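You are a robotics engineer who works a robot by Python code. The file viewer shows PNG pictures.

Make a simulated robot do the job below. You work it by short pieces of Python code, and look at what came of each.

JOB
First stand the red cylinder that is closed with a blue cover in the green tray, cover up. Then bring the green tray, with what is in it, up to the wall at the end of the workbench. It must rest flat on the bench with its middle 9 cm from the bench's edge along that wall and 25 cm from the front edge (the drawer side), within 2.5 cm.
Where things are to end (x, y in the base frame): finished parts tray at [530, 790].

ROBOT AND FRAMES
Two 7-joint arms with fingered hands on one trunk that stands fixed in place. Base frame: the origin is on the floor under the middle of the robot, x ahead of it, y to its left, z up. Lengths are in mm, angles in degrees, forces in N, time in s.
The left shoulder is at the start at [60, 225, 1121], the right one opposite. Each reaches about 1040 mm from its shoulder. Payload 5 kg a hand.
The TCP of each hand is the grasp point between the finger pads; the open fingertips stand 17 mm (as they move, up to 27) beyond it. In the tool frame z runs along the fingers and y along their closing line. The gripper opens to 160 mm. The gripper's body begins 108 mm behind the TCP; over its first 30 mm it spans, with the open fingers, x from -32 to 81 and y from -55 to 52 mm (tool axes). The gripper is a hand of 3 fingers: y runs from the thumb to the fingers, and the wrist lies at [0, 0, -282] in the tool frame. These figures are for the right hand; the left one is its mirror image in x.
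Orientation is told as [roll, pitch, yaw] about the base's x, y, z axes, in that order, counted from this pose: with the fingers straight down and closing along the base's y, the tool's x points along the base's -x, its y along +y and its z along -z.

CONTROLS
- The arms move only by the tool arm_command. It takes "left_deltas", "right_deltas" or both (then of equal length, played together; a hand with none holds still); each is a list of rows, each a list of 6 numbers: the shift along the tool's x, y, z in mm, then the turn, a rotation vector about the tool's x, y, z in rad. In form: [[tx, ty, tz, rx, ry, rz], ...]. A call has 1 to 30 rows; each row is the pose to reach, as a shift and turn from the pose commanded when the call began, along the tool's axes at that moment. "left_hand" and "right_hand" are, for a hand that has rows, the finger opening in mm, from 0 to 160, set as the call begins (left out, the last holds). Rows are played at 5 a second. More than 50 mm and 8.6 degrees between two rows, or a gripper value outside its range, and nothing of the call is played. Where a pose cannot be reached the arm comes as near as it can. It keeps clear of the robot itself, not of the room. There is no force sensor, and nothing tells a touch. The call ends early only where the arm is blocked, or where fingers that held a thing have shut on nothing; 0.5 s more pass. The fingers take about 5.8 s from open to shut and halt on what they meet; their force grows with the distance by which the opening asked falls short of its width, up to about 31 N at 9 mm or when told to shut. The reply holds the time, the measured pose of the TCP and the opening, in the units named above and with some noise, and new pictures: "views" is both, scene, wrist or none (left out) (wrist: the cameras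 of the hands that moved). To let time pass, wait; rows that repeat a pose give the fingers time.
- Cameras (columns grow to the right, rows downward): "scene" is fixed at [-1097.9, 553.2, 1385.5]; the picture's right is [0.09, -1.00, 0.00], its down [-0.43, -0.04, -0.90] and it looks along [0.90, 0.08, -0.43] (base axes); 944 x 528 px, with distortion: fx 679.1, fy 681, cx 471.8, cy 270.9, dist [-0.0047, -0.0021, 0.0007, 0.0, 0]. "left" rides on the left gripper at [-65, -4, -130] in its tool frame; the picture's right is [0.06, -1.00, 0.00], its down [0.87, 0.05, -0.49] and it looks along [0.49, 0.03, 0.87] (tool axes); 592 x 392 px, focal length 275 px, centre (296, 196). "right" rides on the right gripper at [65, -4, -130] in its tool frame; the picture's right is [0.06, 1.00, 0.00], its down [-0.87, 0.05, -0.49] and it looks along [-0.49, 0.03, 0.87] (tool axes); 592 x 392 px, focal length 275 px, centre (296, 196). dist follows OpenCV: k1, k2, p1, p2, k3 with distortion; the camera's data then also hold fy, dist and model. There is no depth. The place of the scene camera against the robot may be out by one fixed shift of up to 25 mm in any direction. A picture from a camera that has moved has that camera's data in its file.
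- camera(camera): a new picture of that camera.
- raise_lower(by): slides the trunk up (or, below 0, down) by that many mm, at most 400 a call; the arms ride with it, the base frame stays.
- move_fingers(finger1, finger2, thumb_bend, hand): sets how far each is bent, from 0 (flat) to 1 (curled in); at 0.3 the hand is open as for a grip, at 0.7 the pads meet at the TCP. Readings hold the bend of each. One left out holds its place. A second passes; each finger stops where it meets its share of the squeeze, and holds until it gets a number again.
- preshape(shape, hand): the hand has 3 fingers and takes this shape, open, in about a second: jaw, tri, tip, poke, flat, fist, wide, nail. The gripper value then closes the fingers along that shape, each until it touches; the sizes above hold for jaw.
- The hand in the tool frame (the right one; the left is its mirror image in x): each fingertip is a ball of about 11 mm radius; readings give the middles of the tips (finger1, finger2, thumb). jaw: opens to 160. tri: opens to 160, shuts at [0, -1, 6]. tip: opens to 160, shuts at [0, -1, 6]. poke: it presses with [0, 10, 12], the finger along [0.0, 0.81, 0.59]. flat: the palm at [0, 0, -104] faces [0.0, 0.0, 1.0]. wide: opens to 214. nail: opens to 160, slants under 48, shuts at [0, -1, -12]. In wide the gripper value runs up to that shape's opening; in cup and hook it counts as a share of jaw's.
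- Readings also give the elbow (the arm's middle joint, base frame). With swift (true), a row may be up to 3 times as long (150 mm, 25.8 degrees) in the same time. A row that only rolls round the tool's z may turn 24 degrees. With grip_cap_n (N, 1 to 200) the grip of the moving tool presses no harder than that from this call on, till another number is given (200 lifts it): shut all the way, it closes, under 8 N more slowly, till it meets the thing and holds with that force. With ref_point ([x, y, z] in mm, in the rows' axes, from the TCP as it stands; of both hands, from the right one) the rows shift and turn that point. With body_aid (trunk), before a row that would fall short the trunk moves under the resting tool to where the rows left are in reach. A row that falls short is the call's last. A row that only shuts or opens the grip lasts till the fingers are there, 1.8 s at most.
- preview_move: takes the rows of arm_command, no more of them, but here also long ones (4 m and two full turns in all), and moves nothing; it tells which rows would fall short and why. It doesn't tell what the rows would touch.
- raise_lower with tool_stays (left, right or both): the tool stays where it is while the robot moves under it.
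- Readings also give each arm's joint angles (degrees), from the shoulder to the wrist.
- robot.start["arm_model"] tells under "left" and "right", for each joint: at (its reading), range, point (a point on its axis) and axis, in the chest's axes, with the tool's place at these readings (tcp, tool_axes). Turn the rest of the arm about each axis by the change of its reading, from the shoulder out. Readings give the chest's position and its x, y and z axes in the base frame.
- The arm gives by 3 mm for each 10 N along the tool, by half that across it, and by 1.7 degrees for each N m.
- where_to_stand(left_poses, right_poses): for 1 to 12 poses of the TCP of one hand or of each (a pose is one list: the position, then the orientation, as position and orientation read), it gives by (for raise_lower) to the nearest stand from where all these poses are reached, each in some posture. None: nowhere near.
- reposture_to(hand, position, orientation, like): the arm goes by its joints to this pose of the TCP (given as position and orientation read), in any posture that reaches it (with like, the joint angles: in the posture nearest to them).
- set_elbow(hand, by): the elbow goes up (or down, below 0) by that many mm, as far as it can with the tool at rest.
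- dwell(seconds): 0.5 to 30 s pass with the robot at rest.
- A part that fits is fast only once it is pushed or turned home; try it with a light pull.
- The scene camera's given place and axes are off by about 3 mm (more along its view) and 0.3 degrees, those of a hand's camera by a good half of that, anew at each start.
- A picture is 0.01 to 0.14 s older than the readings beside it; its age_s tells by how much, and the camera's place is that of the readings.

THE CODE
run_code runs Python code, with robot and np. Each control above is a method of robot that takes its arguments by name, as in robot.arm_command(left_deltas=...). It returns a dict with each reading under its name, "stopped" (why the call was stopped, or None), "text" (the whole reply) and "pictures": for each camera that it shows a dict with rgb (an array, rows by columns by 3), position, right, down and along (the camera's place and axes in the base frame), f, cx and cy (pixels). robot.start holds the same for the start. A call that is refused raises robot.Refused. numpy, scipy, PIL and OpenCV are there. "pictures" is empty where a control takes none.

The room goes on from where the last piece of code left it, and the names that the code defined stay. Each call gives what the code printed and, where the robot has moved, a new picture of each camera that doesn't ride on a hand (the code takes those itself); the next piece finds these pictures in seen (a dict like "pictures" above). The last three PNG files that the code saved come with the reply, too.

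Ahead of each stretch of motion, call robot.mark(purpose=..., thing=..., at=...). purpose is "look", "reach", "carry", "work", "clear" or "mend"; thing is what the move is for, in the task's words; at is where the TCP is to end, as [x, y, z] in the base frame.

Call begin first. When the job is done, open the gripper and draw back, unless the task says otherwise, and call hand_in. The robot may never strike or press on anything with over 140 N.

Request:
begin()

```text
The code runs in /workdir/runs/start0.
time_s: 0.0
left_position: [205.5, 662.1, 1079.6]
left_orientation: [-0.1, 0.0, 0.0]
left_grip_width: 159.9
left_shape: jaw
left_bend: [0.3, 0.3, 0.3]
left_fingertips: [[-15.0, 90.6, 6.3], [14.6, 90.4, 6.4], [-0.3, -92.2, 5.1]]
left_joint angles: [63.0, -4.8, -2.9, 105.8, -29.4, 71.7, 7.5]
left_elbow: [62.1, 366.7, 1494.1]
right_position: [524.5, 88.5, 1049.7]
right_orientation: [-0.1, 0.1, -0.1]
right_grip_width: 159.9
right_shape: jaw
right_bend: [0.3, 0.3, 0.3]
right_fingertips: [[15.1, 90.0, 7.4], [-15.1, 89.8, 7.0], [-0.2, -91.7, 5.2]]
right_joint angles: [-35.3, 40.6, 4.5, 87.9, -42.2, 77.9, -62.2]
right_elbow: [292.2, -160.4, 1441.6]
trunk travel left (down, up): [-509.0, 81.0]
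chest position: [1.3, 0.9, 1120.0]
chest axes: [[1.0, 0.0, 0.0], [0.0, 1.0, -0.0002], [0.0, 0.0002, 1.0]]
at 0 s; pictures: scene
```

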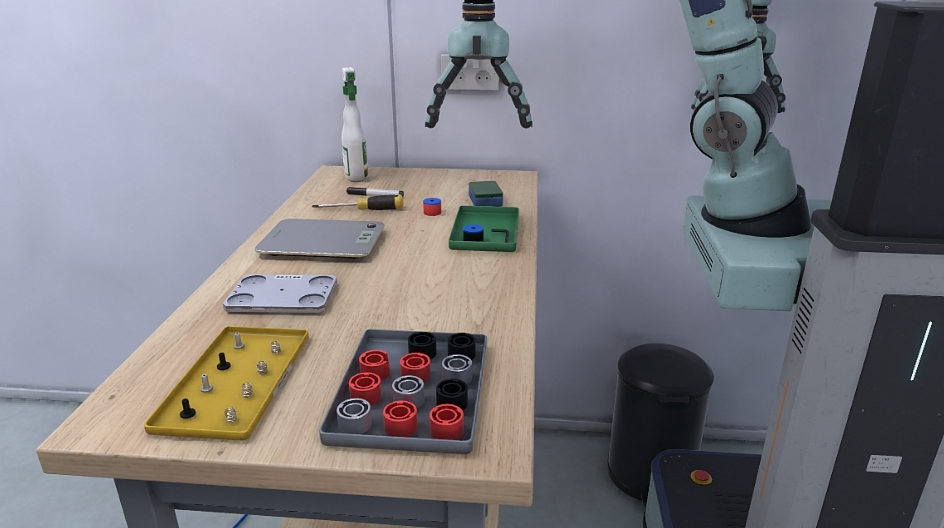

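```python
from PIL import Image
import json
s=robot.start
print({k:(v if k not in('pictures',) else None) for k,v in s.items() if k!='text'})
P={}
for c in ['scene','left','right']:
    r=robot.camera(camera=c)
    p=r['pictures'][c];P[c]=p
    print(c,{k:v for k,v in p.items() if k!='rgb'})
im=Image.fromarray(P['scene']['rgb']); im.crop((300,130,600,290)).resize((1500,800),Image.LANCZOS).save('s.png')
Image.fromarray(P['left']['rgb']).resize((1184,784),Image.LANCZOS).save('l.png')
Image.fromarray(P['right']['rgb']).resize((1184,784),Image.LANCZOS).save('r.png')
```

```text
{'stopped': None, 'time_s': 0.0, 'left_position': [205.5, 662.1, 1079.6], 'left_orientation': [-0.1, 0.0, 0.0], 'left_grip_width': 159.9, 'left_shape': 'jaw', 'left_bend': [0.3, 0.3, 0.3], 'left_fingertips': [[-15.0, 90.6, 6.3], [14.6, 90.4, 6.4], [-0.3, -92.2, 5.1]], 'left_joint angles': [63.0, -4.8, -2.9, 105.8, -29.4, 71.7, 7.5], 'left_elbow': [62.1, 366.7, 1494.1], 'right_position': [524.5, 88.5, 1049.7], 'right_orientation': [-0.1, 0.1, -0.1], 'right_grip_width': 159.9, 'right_shape': 'jaw', 'right_bend': [0.3, 0.3, 0.3], 'right_fingertips': [[15.1, 90.0, 7.4], [-15.1, 89.8, 7.0], [-0.2, -91.7, 5.2]], 'right_joint angles': [-35.3, 40.6, 4.5, 87.9, -42.2, 77.9, -62.2], 'right_elbow': [292.2, -160.4, 1441.6], 'trunk travel left (down, up)': [-509.0, 81.0], 'chest position': [1.3, 0.9, 1120.0], 'chest axes': [[1.0, 0.0, 0.0], [0.0, 1.0, -0.0002], [0.0, 0.0002, 1.0]], 'pictures': None, 'arm_model': {'left': {'at': [62.95, -4.83, -2.91, 105.76, -29.41, 71.74, 7.51], 'range': [[-129.0, 129.0], [-84.0, 118.0], [-147.0, 147.0], [2.0, 147.0], [-164.0, 164.0], [-164.0, 164.0], [-172.0, 172.0]], 'point': [[60.0, 166.1, -160.3], [59.9, 224.6, 0.1], [55.3, 257.3, 116.0], [60.4, 367.9, 377.4], [108.8, 475.1,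 356.1], [205.5, 661.7, 239.5], [205.4, 661.7, 169.5]], 'axis': [[0.0, 0.3427, 0.9394], [-0.8906, 0.4272, -0.1559], [0.0383, -0.2711, -0.9618], [-0.9125, 0.3828, -0.1443], [-0.4024, -0.7763, 0.4853], [-0.8582, 0.1135, 0.5006], [0.0005, -0.0001, 1.0]], 'slides': [False, False, False, False, False, False, False], 'tcp': [205.3, 661.7, -42.2], 'tool_axes': [[-1.0, 0.0005, 0.0005], [0.0005, 1.0, 0.0001], [-0.0005, 0.0001, -1.0]]}, 'right': {'at': [-35.32, 40.63, 4.48, 87.94, -42.17, 77.86, -62.25], 'range': [[-129.0, 129.0], [-84.0, 118.0], [-147.0, 147.0], [2.0, 147.0], [-164.0, 164.0], [-164.0, 164.0], [-172.0, 172.0]], 'point': [[60.0, -166.4, -160.4], [59.9, -225.0, 0.0], [124.0, -213.8, 101.5], [295.6, -160.6, 321.2], [382.3, -79.2, 308.5], [524.2, 88.2, 210.7], [524.3, 88.2, 140.7]], 'axis': [[0.0, 0.3431, -0.9393], [-0.5782, 0.7664, 0.2799], [0.5313, 0.0933, 0.8421], [-0.6248, 0.7144, 0.315], [0.5909, 0.6964, -0.4073], [-0.4022, 0.7671, -0.4999], [0.0002, 0.0005, -1.0]], 'slides': [False, False, False, False, False, False, False], 'tcp': [524.3, 88.3, -71.1], 'tool_axes': [[-1.0, 0.0012, -0.0002], [0.0012, 1.0, 0.0005], [0.0002, 0.0005, -1.0]]}}}
scene {'position': array([-1097.9,   553.2,  1385.5]), 'right': array([ 0.0913, -0.9958,  0.    ]), 'down': array([-0.4271, -0.0392, -0.9034]), 'along': array([ 0.8996,  0.0825, -0.4289]), 'f': 679.1, 'cx': 471.8, 'cy': 270.9, 'fy': 681.0, 'dist': array([-0.0047, -0.0021,  0.0007,  0.    ,  0.    ]), 'model': 'radial', 'age_s': 0.04}
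left {'position': array([ 271.5,  658.5, 1206.5]), 'right': array([-6.390e-02, -9.979e-01, -9.000e-04]), 'down': array([-0.8696,  0.0552,  0.4907]), 'along': array([-0.4896,  0.0321, -0.8713]), 'f': 274.7, 'cx': 296.0, 'cy': 196.0, 'age_s': 0.046}
right {'position': array([ 459.8,   84.8, 1180. ]), 'right': array([-5.940e-02,  9.982e-01, -3.000e-04]), 'down': array([0.8683, 0.0518, 0.4932]), 'along': array([ 0.4924,  0.029 , -0.8699]), 'f': 274.7, 'cx': 296.0, 'cy': 196.0, 'age_s': 0.025}
at 0 s; pictures: s.png, l.png, r.png
```

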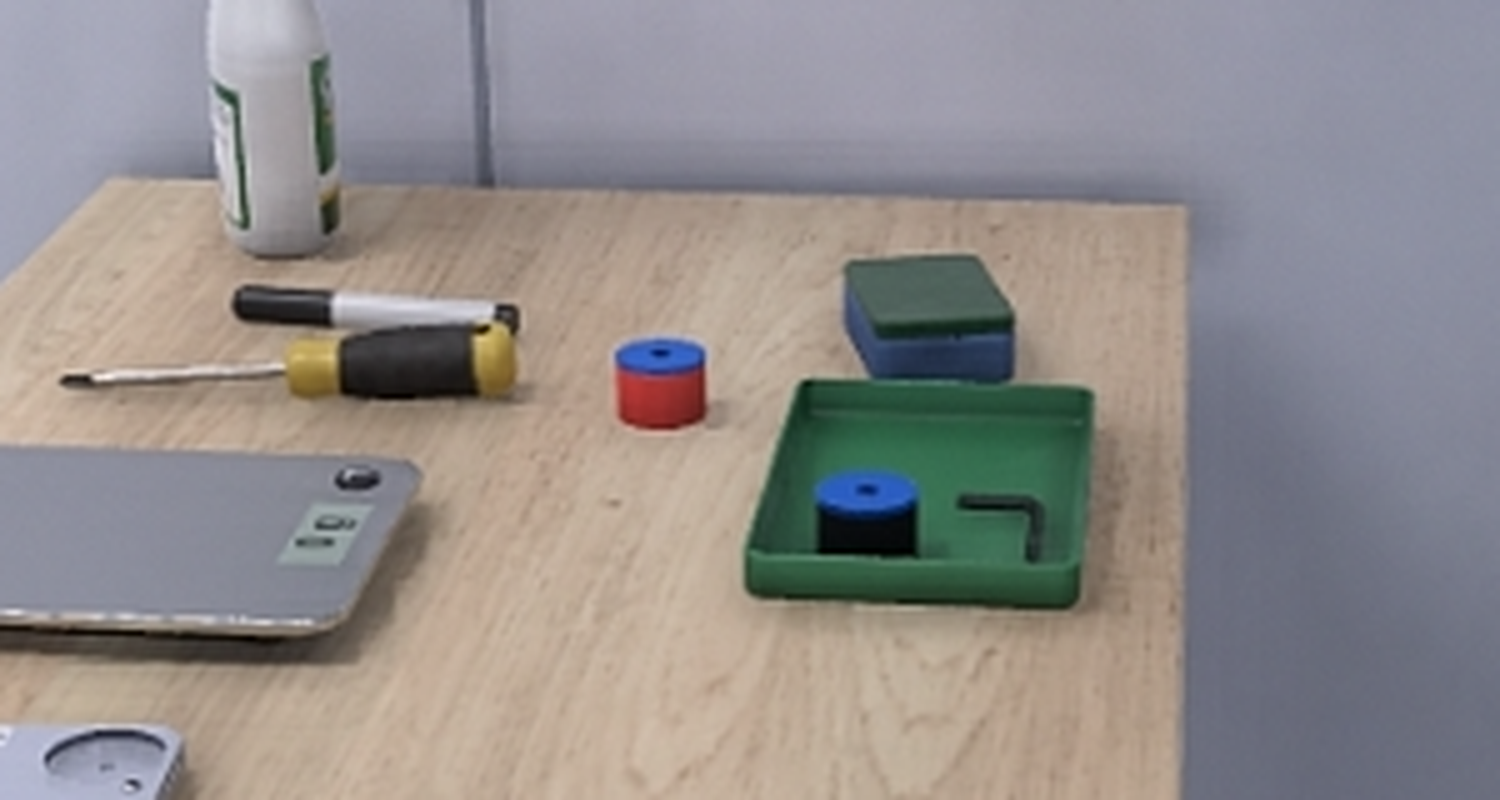

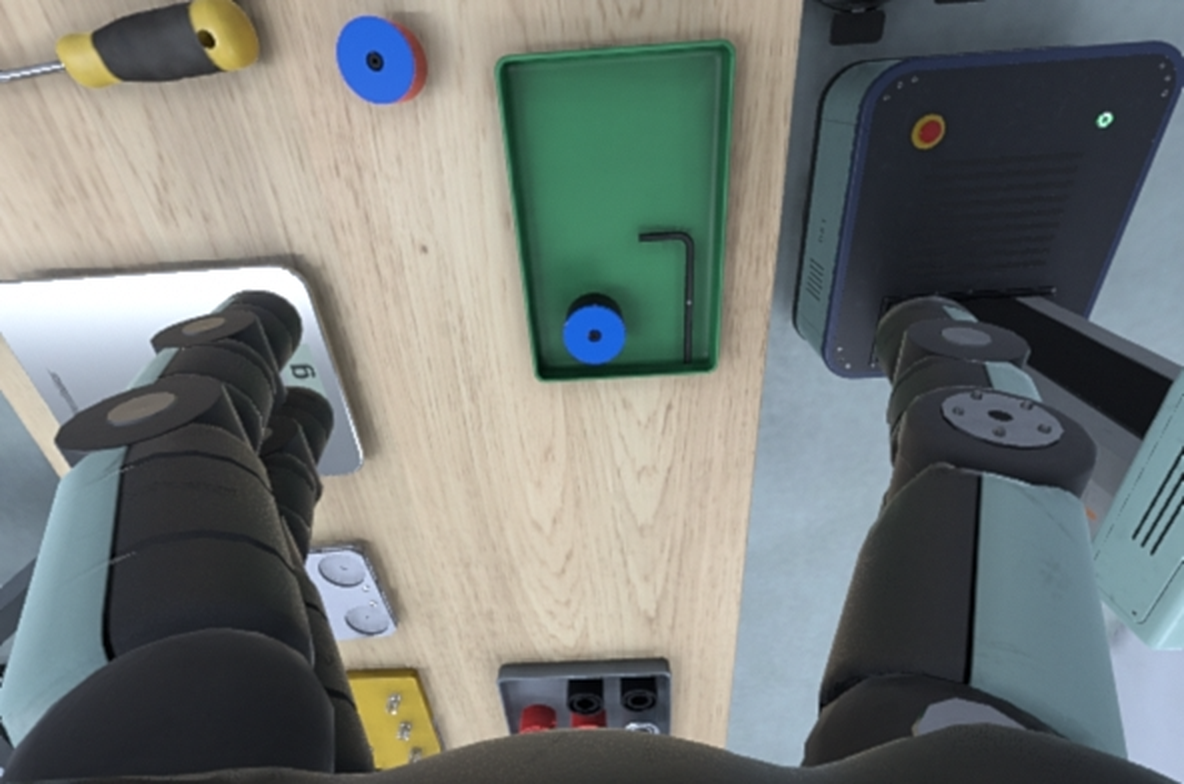

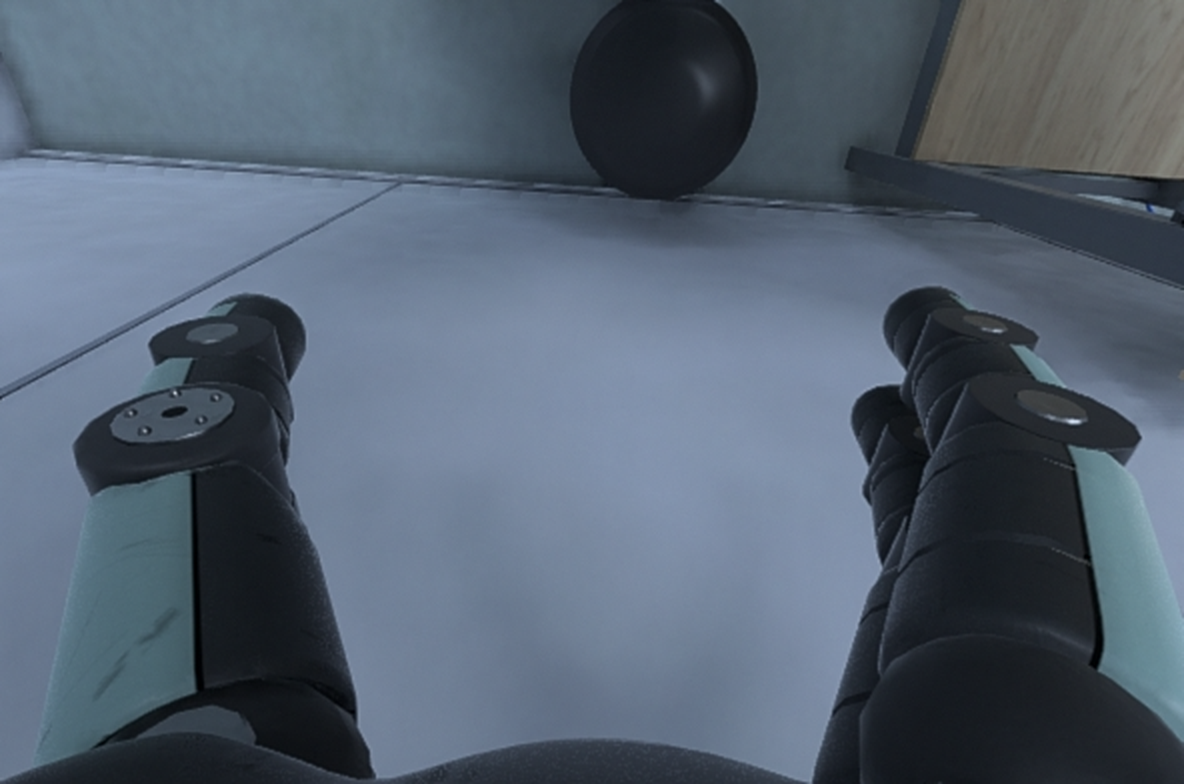

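```python
import cv2
def ray(p,u,v):
    fx=p['f'];fy=p.get('fy',fx)
    if 'dist' in p:
        K=np.array([[fx,0,p['cx']],[0,fy,p['cy']],[0,0,1.]])
        x,y=cv2.undistortPoints(np.array([[[u,v]]],float),K,np.array(p['dist'],float))[0,0]
    else: x,y=(u-p['cx'])/fx,(v-p['cy'])/fy
    d=np.array(p['along'])+x*np.array(p['right'])+y*np.array(p['down'])
    return np.array(p['position'],float),d/np.linalg.norm(d)
def onz(p,u,v,z):
    o,d=ray(p,u,v);return o+d*(z-o[2])/d[2]
def tri(*obs):
    A=np.zeros((3,3));b=np.zeros(3);R=[]
    for p,u,v in obs:
        o,d=ray(p,u,v);M=np.eye(3)-np.outer(d,d);A+=M;b+=M@o;R.append((o,M))
    X=np.linalg.solve(A,b)
    return X.round(1),[round(float(np.linalg.norm(M@(X-o))),1) for o,M in R]
def proj(p,X):
    d=np.array(X,float)-p['position'];x=d@p['right']/(d@p['along']);y=d@p['down']/(d@p['along'])
    if 'dist' in p:
        k1,k2,p1,p2,k3=p['dist'];r2=x*x+y*y;f=1+k1*r2+k2*r2*r2
        x,y=x*f+2*p1*x*y+p2*(r2+2*x*x),y*f+p1*(r2+2*y*y)+2*p2*x*y
    return np.array([p['cx']+p['f']*x,p['cy']+p.get('fy',p['f'])*y])
def crop(p,box,sc,name,grid=10):
    from PIL import ImageDraw
    im=Image.fromarray(p['rgb']).crop(box);im=im.resize((im.width*sc,im.height*sc),Image.BICUBIC)
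    d=ImageDraw.Draw(im)
    if grid:
        for u in range(-(-box[0]//grid)*grid,box[2],grid):
            x=(u-box[0]+.5)*sc;d.line([x,0,x,8],fill='yellow');d.text((x+2,8),str(u),fill='yellow')
        for v in range(-(-box[1]//grid)*grid,box[3],grid):
            y=(v-box[1]+.5)*sc;d.line([0,y,8,y],fill='yellow');d.text((10,y-4),str(v),fill='yellow')
    im.save(name)
S,L=P['scene'],P['left']
f=lambda x,y:(300+x/5-.5,130+y/5-.5)
g=lambda x,y:(x/2-.5,y/2-.5)
for n,a,b in [('red top',(661,353),(375,61)),('black top',(867,490),(595,336)),('tray FL',(803,381),(498,59)),('tray FR',(1094,389),(734,41)),('tray NL',(746,553),(537,380)),('tray NR',(1080,565),(717,372)),('knot',(613,502),(424,248)),('hexend',(960,500),(640,237))]:
    print(n,tri((S,*f(*a)),(L,*g(*b))))
crop(S,(410,170,550,260),10,'s.png')
crop(L,(150,0,410,200),5,'l.png')
```

```text
red top (array([288.1, 766.7, 890.5]), [1.3, 1.3])
black top (array([135.1, 665.2, 891.6]), [1.1, 1.1])
tray FL (array([285.5, 705.8, 881.1]), [0.3, 0.3])
tray FR (array([286. , 583.2, 880.4]), [3.9, 3.9])
tray NL (array([ 99.5, 707.7, 878.2]), [0.1, 0.1])
tray NR (array([ 97.8, 582.8, 878.1]), [3.7, 3.7])
knot (array([188.2, 772.4, 860.7]), [1.7, 1.7])
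hexend (array([188.3, 633.1, 867.1]), [2.3, 2.3])
at 0 s; pictures: s.png, l.png
```

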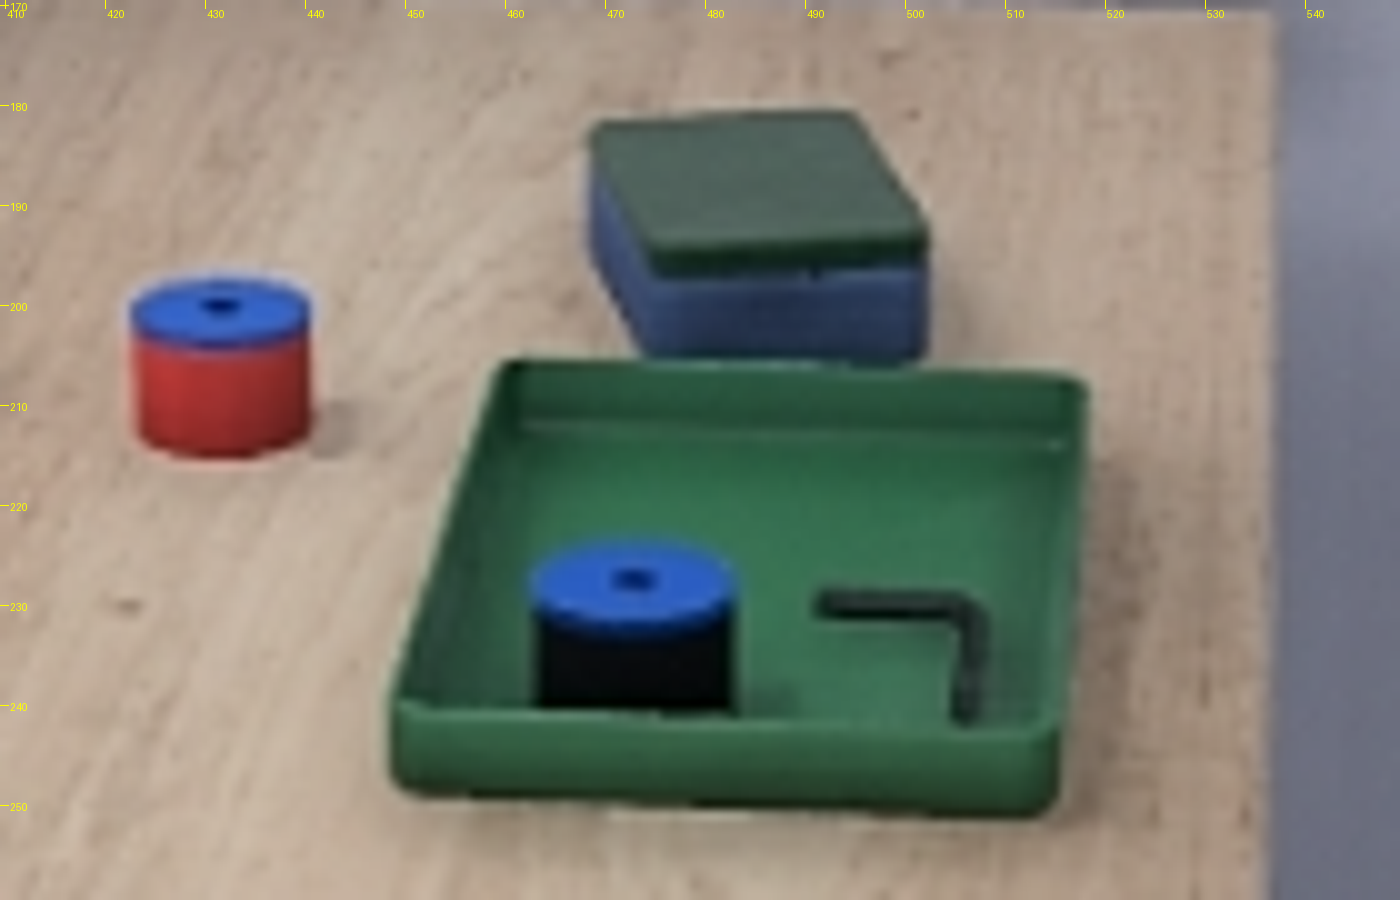

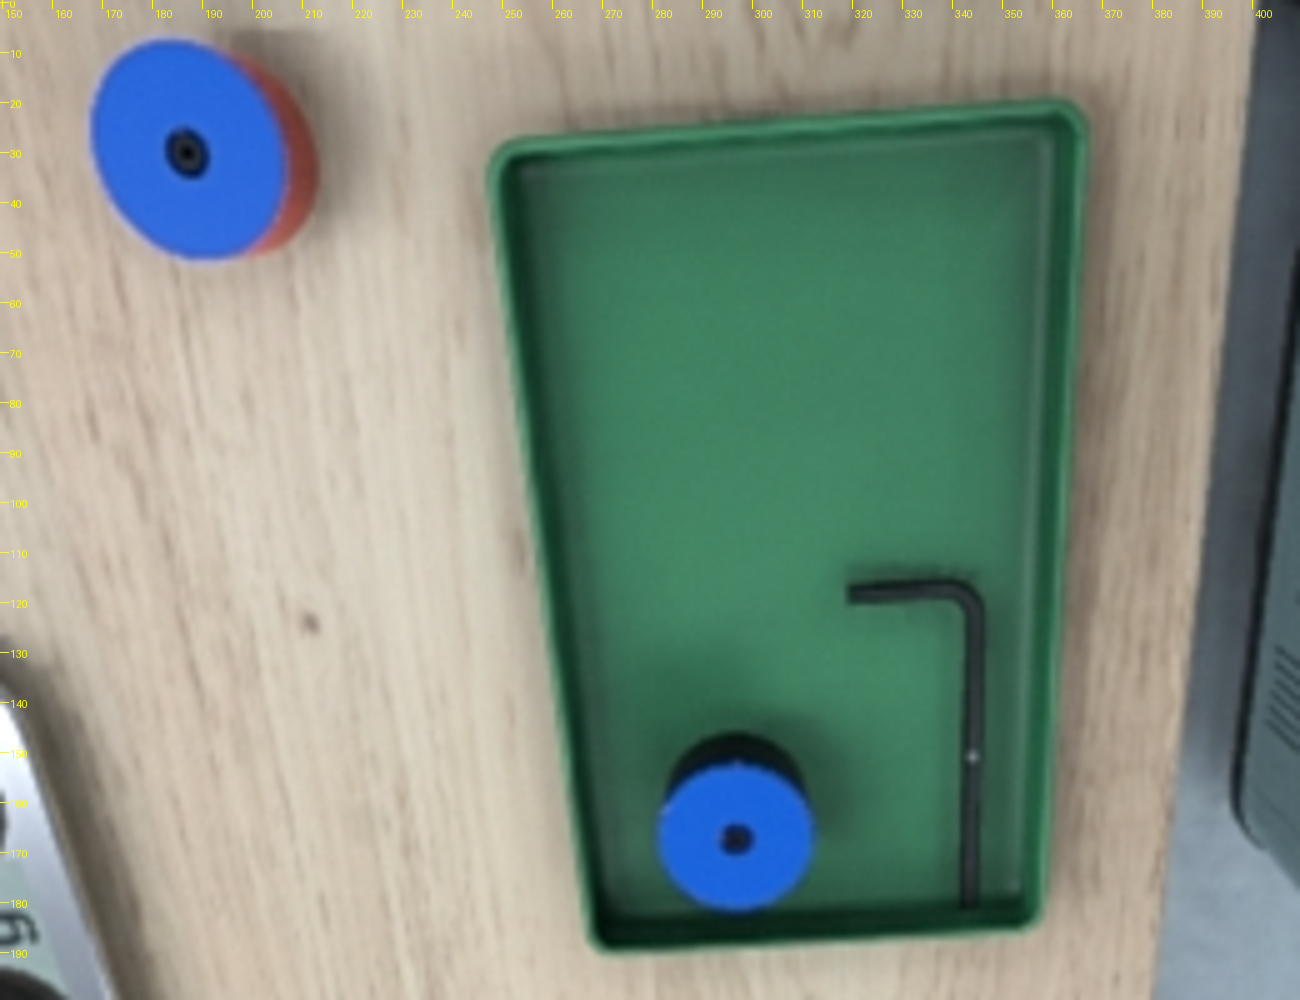

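```python
from scipy.spatial.transform import Rotation as Rot
R0=np.diag([-1.,1,-1])
def Rm(o): return Rot.from_euler('xyz',o,degrees=True).as_matrix()@R0
def tips(r,h='left'):
    return np.array(r[h+'_position'])+np.array(r[h+'_fingertips'])@Rm(r[h+'_orientation']).T
for h in ['left','right']:
    for t in tips(s,h): print(h,t.round(1),proj(S,t).round(1))
for t in tips(s,'left'): print(proj(L,t).round(1))
crop(S,(410,80,550,140),10,'s.png')
crop(S,(670,70,810,140),10,'s2.png')
crop(S,(300,150,550,230),6,'s3.png')
for n,uv in [('far left',(321,165.5)),('far right',(537,170.7)),('near right',(532,483)),('near left',(37,450)),('bottle',(356,177))]:
    print(n,onz(S,*uv,860).round(1))
for uv in [(468.5,181.7),(494.5,180.3),(502.3,192.6),(474.3,194.3)]: print('sponge',onz(S,*uv,892).round(1))
for uv in [(401,0),(380.5,199)]: print('edge',onz(L,*uv,860).round(1))
```

```text
left [ 220.5  752.7 1073.1] [432.  123.9]
left [ 190.9  752.5 1073. ] [429.9 127.5]
left [ 205.8  569.9 1074.7] [525.  126.9]
right [ 509.5  178.5 1042.2] [697.5 113.5]
right [ 539.7  178.3 1042.5] [695.  110.5]
right [ 524.5   -3.2 1044.7] [777.  112.7]
[123.4 165.7]
[142.8 212.9]
[472.7 172.3]
far left [ 621.6 1116.7  860. ]
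far right [626.9 540.1 860. ]
near right [-524.7  539.9  860. ]
near left [-523.7 1113.8  860. ]
bottle [530.8 998.4 860. ]
sponge [420.  700.2 892. ]
sponge [436.2 640.2 892. ]
sponge [348.9 617.4 892. ]
sponge [331.7 678.7 892. ]
edge [301.7 548.3 860. ]
edge [ 64.  548.8 860. ]
at 0 s; pictures: s.png, s2.png, s3.png
```

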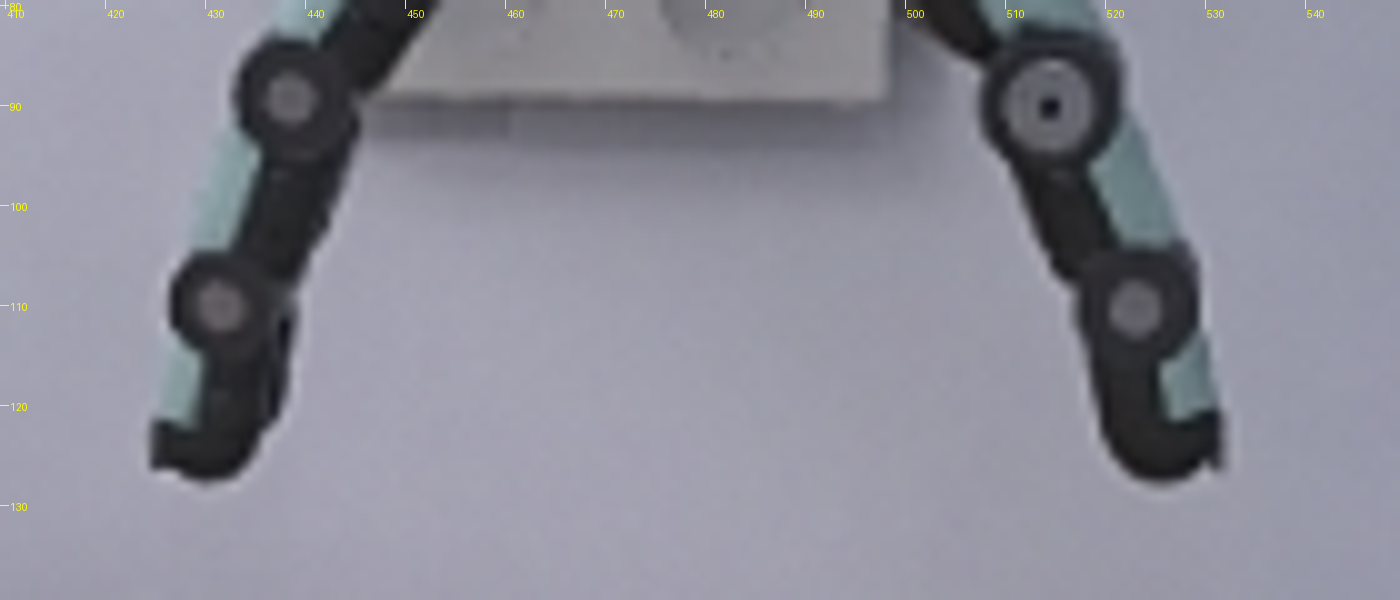

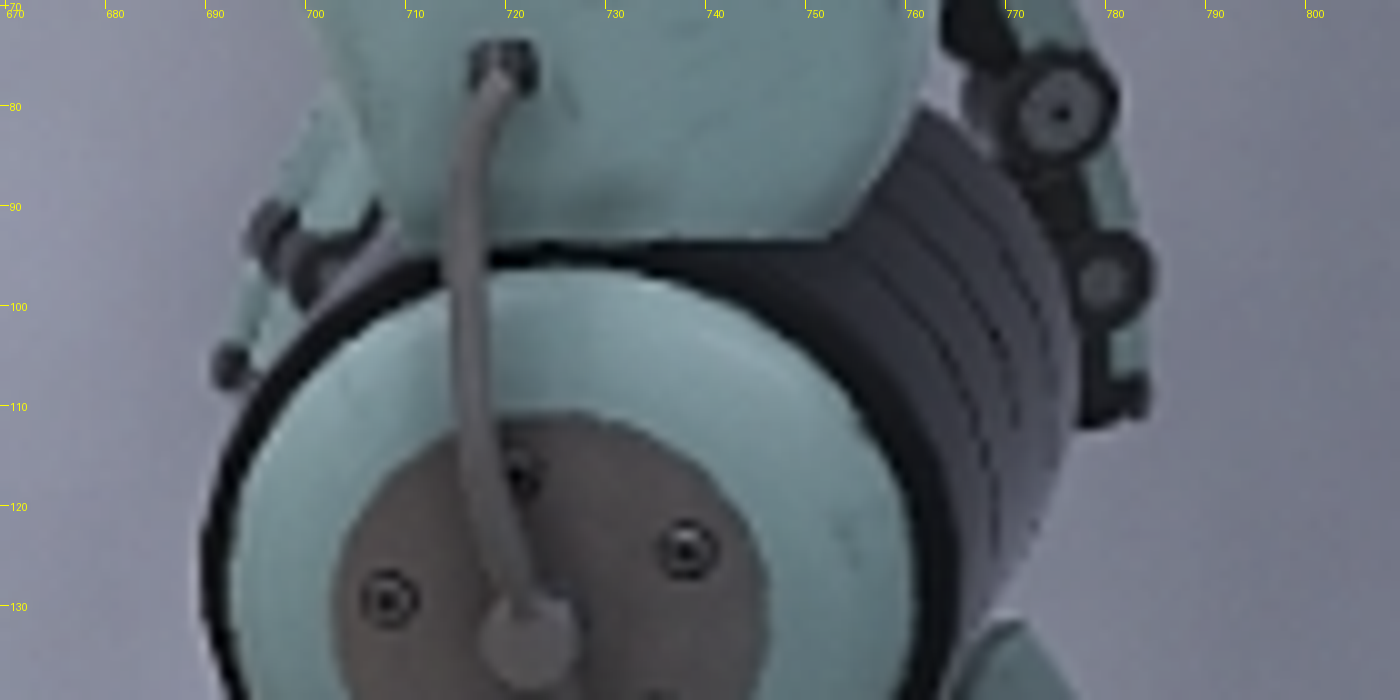

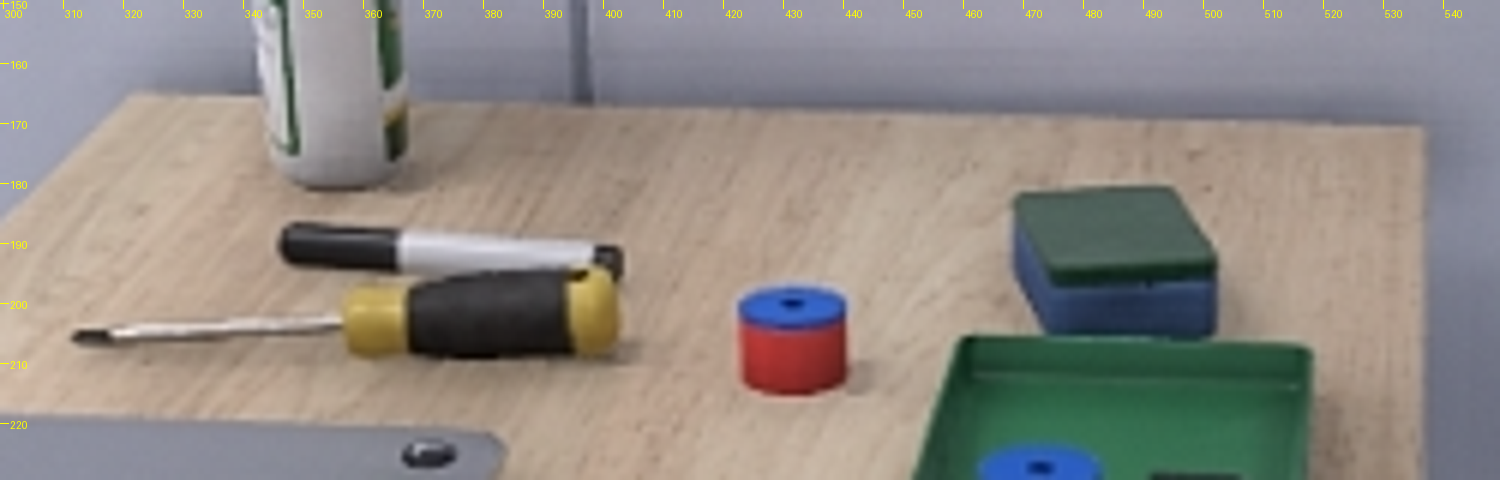

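```python
from scipy.optimize import least_squares
def avg(c,n=6):
    ps=[robot.camera(camera=c)['pictures'][c] for _ in range(n)]
    p=dict(ps[0]);p['rgb']=np.mean([q['rgb'] for q in ps],0).round().astype(np.uint8)
    for k in ['position','right','down','along']: p[k]=np.mean([q[k] for q in ps],0)
    return p
S0=avg('scene');L0=avg('left');Rr=avg('right',3)
print(L0['position'],L0['along'])
def adj(p,t,w):
    q=dict(p);Q=Rot.from_rotvec(np.radians(w)).as_matrix()
    q['position']=p['position']+t
    for k in ['right','down','along']: q[k]=Q@p[k]
    return q
pairs={'red':((431.6,200.0),(186.9,30.1)),'black':((472.8,227.4),(296.9,167.3)),'knot':((422.3,230),(211.5,124)),'hexend':((490.9,229.9),(319,118.1)),'hexbend':((505.8,230.8),(342.5,118.5))}
def res(x):
    Sa=adj(S0,x[:3],x[3:6]);La=adj(L0,x[6:9],x[9:12]);r=list(x[:3]/13)+list(x[3:6]/.2)+list(x[6:9]/1.3)+list(x[9:12]/.12)
    for i,(a,b) in enumerate(pairs.values()):
        X=x[12+3*i:15+3*i];r+=list((proj(Sa,X)-a)/.4)+list((proj(La,X)-b)/.5)
    zb=x[12+3*2+2]
    T=tips(s,'left');r+=list((proj(Sa,T[1])-(430.1,122.2))/.7)+list((proj(Sa,T[2])-(525.4,122.0))/.7)
    r+=list((proj(Sa,tips(s,'right')[2])-(778.5,108))/1.2)
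    ys=(onz(Sa,537,170.7,zb)[1]*.6+onz(Sa,532,483,zb)[1]*.4);yl=(onz(La,401,0,zb)[1]+onz(La,380.5,199,zb)[1])/2
    r+=[(ys-yl)/1.5]
    return r
x0=np.r_[np.zeros(12),np.concatenate([tri((S0,*a),(L0,*b))[0] for a,b in pairs.values()])]
o=least_squares(res,x0);print(o.x[:12].round(2),o.cost);print(dict(zip(pairs,o.x[12:].reshape(-1,3).round(1))))
Sa=adj(S0,o.x[:3],o.x[3:6]);zb=o.x[20]
for n,uv,h in [('far left',(321,165.0),0),('far right',(537,170.7),0),('near right',(532,483),0),('bottle',(356,177),0),('marker R',(402.5,193.5),8),('marker L',(346.5,190),8),('sd R',(402.5,201.5),15)]:
    print(n,onz(Sa,*uv,zb+h).round(1))
crop(Rr,(0,40,592,200),3,'r.png',20)
crop(S0,(380,30,560,130),8,'s.png')
crop(S0,(500,340,800,528),5,'s2.png',20)
```

```text
[ 271.5  658.5 1206.5] [-0.4896  0.0321 -0.8713]
[ 4.730e+00  3.690e+00 -1.031e+01 -1.000e-02  6.000e-02 -1.000e-01
  3.100e-01 -1.210e+00  1.840e+00 -6.000e-02  0.000e+00  4.000e-02] 6.056000808387843
{'red': array([288.8, 768.1, 880.4]), 'black': array([131.3, 665. , 883.4]), 'knot': array([185.4, 773.1, 851.8]), 'hexend': array([185.6, 633.3, 857.4]), 'hexbend': array([183.2, 603.4, 857.4])}
far left [ 617.6 1114.3  851.8]
far right [617.8 540.9 851.8]
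near right [-523.6  542.6  851.8]
bottle [523.2 995.9 851.8]
marker R [385.3 851.3 859.8]
marker L [398.3 987.2 859.8]
sd R [311.8 837.5 866.8]
at 0 s; pictures: r.png, s.png, s2.png
```

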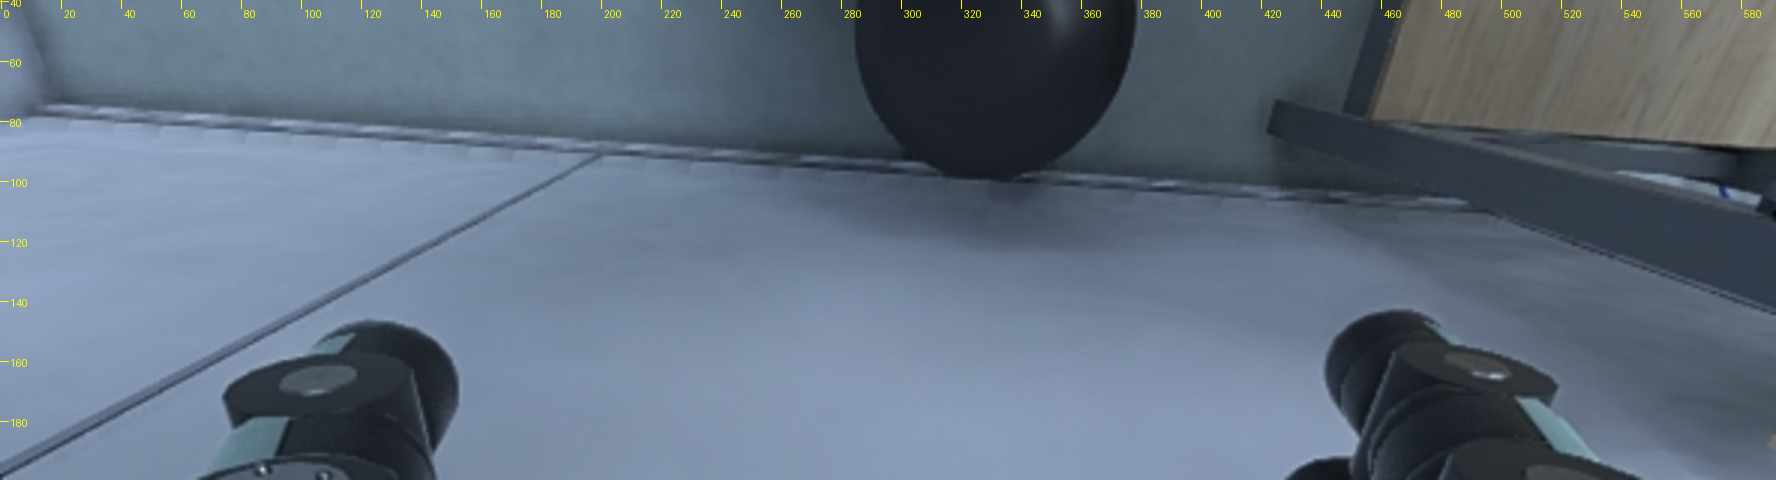

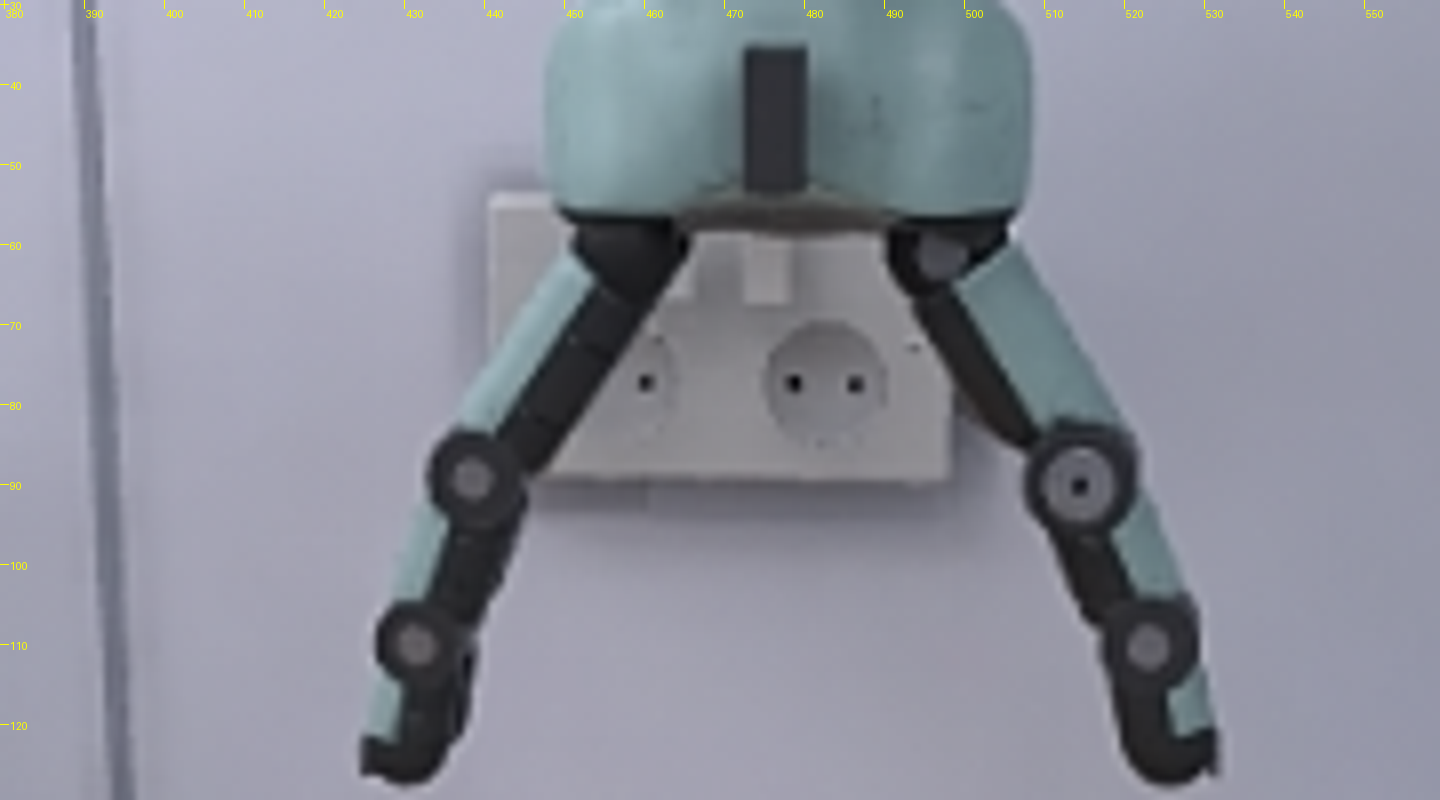

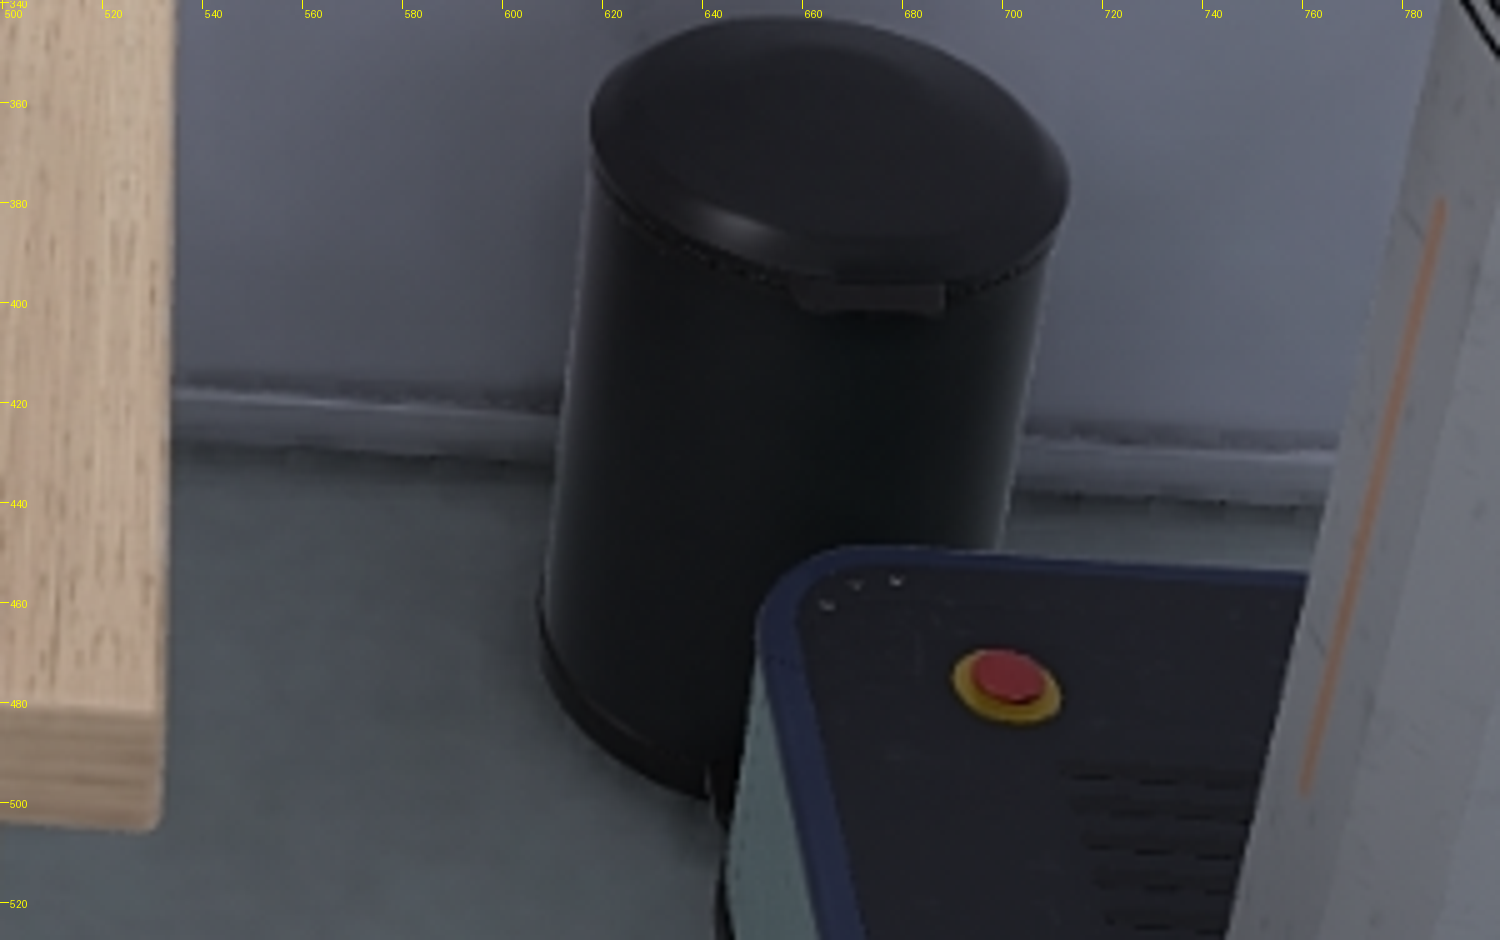

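```python
for uv in [(200,86),(100,79),(400,101)]: print('floor junction',onz(Rr,*uv,0).round(0))
for uv in [(200,90.5),(400,105.5)]: print('skirting top',onz(Rr,*uv,60).round(0))
print('scene floor',onz(Sa,570,429,0).round(0), onz(Sa,730,439,0).round(0))
def onx(p,u,v,x):
    o_,d=ray(p,u,v);return o_+d*(x-o_[0])/d[0]
print('socket',onx(Sa,440.5,55,625).round(0),onx(Sa,498,89,625).round(0))
for uv in [(246.3,28),(367.5,18.5),(358.5,186),(267.3,190.5)]: print('tray',onz(L0,*uv,870).round(1))
for uv in [(167.5,25),(207,34),(183,7.3),(191,51.5)]: print('cyl',onz(L0,*uv,880).round(1))
for uv in [(468.5,181.7),(494.5,180.3),(502.3,192.6),(474.3,194.3)]: print('sponge',onz(Sa,*uv,883).round(1))
cur={'p':np.array(s['left_position']),'R':Rm(s['left_orientation'])}
def rows_for(poses):
    return [list(map(float,np.r_[cur['R'].T@(np.array(p)-cur['p']),Rot.from_matrix(cur['R'].T@R).as_rotvec()])) for p,R in poses]
D=Rm([0,0,0])
print(robot.preview_move(left_deltas=rows_for([([289,769,960],D),([289,769,872],D),([289,769,920],D),([240,645,920],D),([240,645,875],D),([240,645,920],D),([190,645,920],D),([190,645,868],D),([190,645,930],D),([522,790,930],D),([522,790,868],D),([480,790,1000],D)]))['text'])
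```

```text
floor junction [ 643. -292.    0.]
floor junction [ 640. -686.    0.]
floor junction [652. 526.   0.]
skirting top [ 650. -274.   60.]
skirting top [659. 508.  60.]
scene floor [655. 402.   0.] [650. -91.   0.]
socket [ 625.  789. 1136.] [ 625.  646. 1057.]
tray [287.  709.9 870. ]
tray [287.3 584.  870. ]
tray [ 92.7 584.  870. ]
tray [ 93.7 710.2 870. ]
cyl [294.2 787.4 880. ]
cyl [283.9 749.3 880. ]
cyl [307.7 767.9 880. ]
cyl [269.3 769.7 880. ]
sponge [415.1 700.3 883. ]
sponge [431.  640.7 883. ]
sponge [344.6 618.2 883. ]
sponge [327.6 679.2 883. ]
every row is in reach
left fingertips at the last pose, as now bent (base frame): [[495.0, 881.0, 993.0], [465.0, 881.0, 993.0], [480.0, 698.0, 994.0]]
at 0 s; pictures: scene
```

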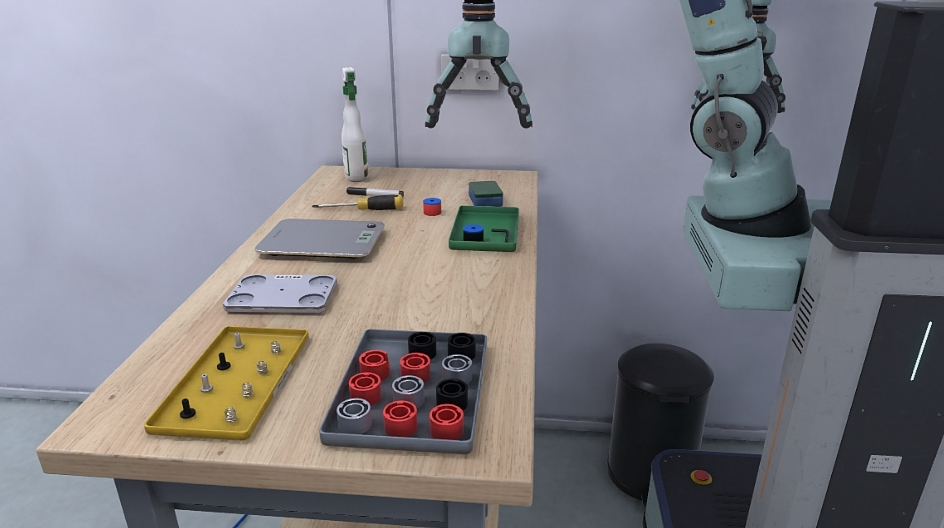

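```python
from scipy.interpolate import CubicSpline
def ease(n):
    t=np.arange(1,n+1)/n;return t*t*(3-2*t)
def path(pts,n,rad=25):
    pts=[np.array(p,float) for p in pts];out=[pts[0]]
    for a,b,c in zip(pts,pts[1:],pts[2:]):
        r1=min(rad,np.linalg.norm(a-b)/2);r2=min(rad,np.linalg.norm(c-b)/2)
        p0=b+(a-b)/np.linalg.norm(a-b)*r1;p2=b+(c-b)/np.linalg.norm(c-b)*r2
        out+=[(1-t)**2*p0+2*t*(1-t)*b+t*t*p2 for t in np.linspace(0,1,12)]
    out=np.array(out+[pts[-1]]);d=np.r_[0,np.cumsum(np.linalg.norm(np.diff(out,axis=0),axis=1))]
    return np.array([np.interp(ease(n)*d[-1],d,out[:,i]) for i in range(3)]).T
def show(r):
    print({k:r[k] for k in ['stopped','time_s','left_position','left_orientation','left_grip_width','left_fingertips','left_bend','left_elbow']})
def go(pts,n,R=None,rad=25,**kw):
    R=cur['R'] if R is None else R
    ps=path([cur['p']]+list(pts),n,rad);w=Rot.from_matrix(cur['R'].T@R).as_rotvec()
    poses=[(p,cur['R']@Rot.from_rotvec(w*e).as_matrix()) for p,e in zip(ps,ease(n))]
    r=robot.arm_command(left_deltas=rows_for(poses),**kw)
    cur['p']=ps[-1];cur['R']=R;show(r)
    if r['stopped']: print(r['text'])
    return r
robot.mark(purpose='reach',thing='red cylinder with the blue cover',at=[289,767,880])
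r=go([[289,767,945]],17,R=D,left_hand=60,views='wrist')
L1=avg('left',4)
r1=robot.camera(camera='left');show(r1)
crop(L1,(0,0,592,392),2,'l.png',20)
crop(L1,(200,80,440,280),6,'l2.png',10)
```

```text
{'stopped': None, 'time_s': 3.8, 'left_position': [289.2, 766.8, 943.8], 'left_orientation': [-0.2, 0.1, 0.0], 'left_grip_width': 58.8, 'left_fingertips': [[-15.2, 39.9, 7.1], [14.8, 39.9, 6.9], [0.4, -42.9, 5.5]], 'left_bend': [0.55, 0.55, 0.55], 'left_elbow': [141.3, 498.5, 1405.9]}
Traceback (most recent call last):
  File "code6", line 26, in <module>
    r1=robot.camera(camera='left');show(r1)
                                   ~~~~^^^^
  File "code6", line 14, in show
    print({k:r[k] for k in ['stopped','time_s','left_position','left_orientation','left_grip_width','left_fingertips','left_bend','left_elbow']})
             ~^^^
KeyError: 'time_s'
at 4 s; pictures: scene
```

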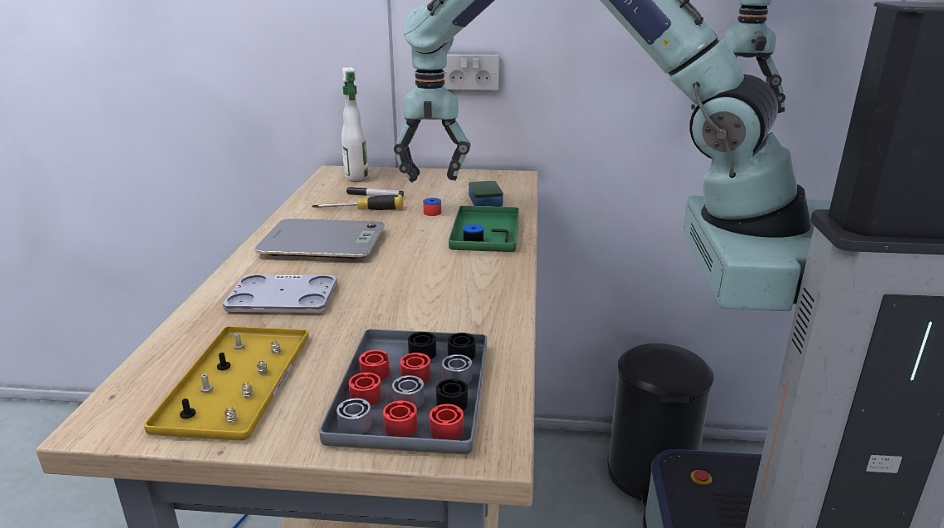

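```python
print(L1['position'],L1['along'],r['pictures']['left']['position'])
crop(L1,(0,0,592,392),2,'l.png',20)
crop(L1,(240,80,560,280),5,'l2.png',10)
S1=avg('scene',4);crop(S1,(370,90,530,230),8,'s.png')
def blue(p):
    a=p['rgb'].astype(int);m=((a[...,2]-a[...,0]>70)&(a[...,2]-a[...,1]>45)).astype(np.uint8)
    cs,_=cv2.findContours(m,cv2.RETR_EXTERNAL,cv2.CHAIN_APPROX_NONE)
    return [c[:,0].astype(float) for c in cs if len(c)>30]
def circ(p,c,z):
    X=np.array([onz(p,u,v,z)[:2] for u,v in c]);A=np.c_[2*X,np.ones(len(X))];w=np.linalg.lstsq(A,(X**2).sum(1),rcond=None)[0]
    return w[:2].round(1),round(2*np.sqrt(w[2]+w[:2]@w[:2]),1)
for z in [870,875,880,885]:
    print(z,[circ(p,c,z) for p in (L0,L1) for c in blue(p)])
```

```text
[ 353.9  763.3 1074.3] [-0.4925  0.0285 -0.8699] [ 353.9  763.3 1074.3]
870 [(array([126.1, 667.1]), np.float64(41.0)), (array([289. , 772.1]), np.float64(38.9)), (array([118.1, 663. ]), np.float64(42.1)), (array([285.6, 770.7]), np.float64(39.3))]
875 [(array([128.3, 667. ]), np.float64(40.4)), (array([288.7, 770.4]), np.float64(38.4)), (array([123.9, 665.5]), np.float64(41.1)), (array([287.2, 770.5]), np.float64(38.3))]
880 [(array([130.5, 666.9]), np.float64(39.8)), (array([288.4, 768.7]), np.float64(37.8)), (array([129.6, 667.9]), np.float64(40.1)), (array([288.9, 770.4]), np.float64(37.4))]
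885 [(array([132.6, 666.7]), np.float64(39.1)), (array([288.2, 767.1]), np.float64(37.2)), (array([135.4, 670.4]), np.float64(39.0)), (array([290.6, 770.2]), np.float64(36.4))]
at 4 s; pictures: l.png, l2.png, s.png
```

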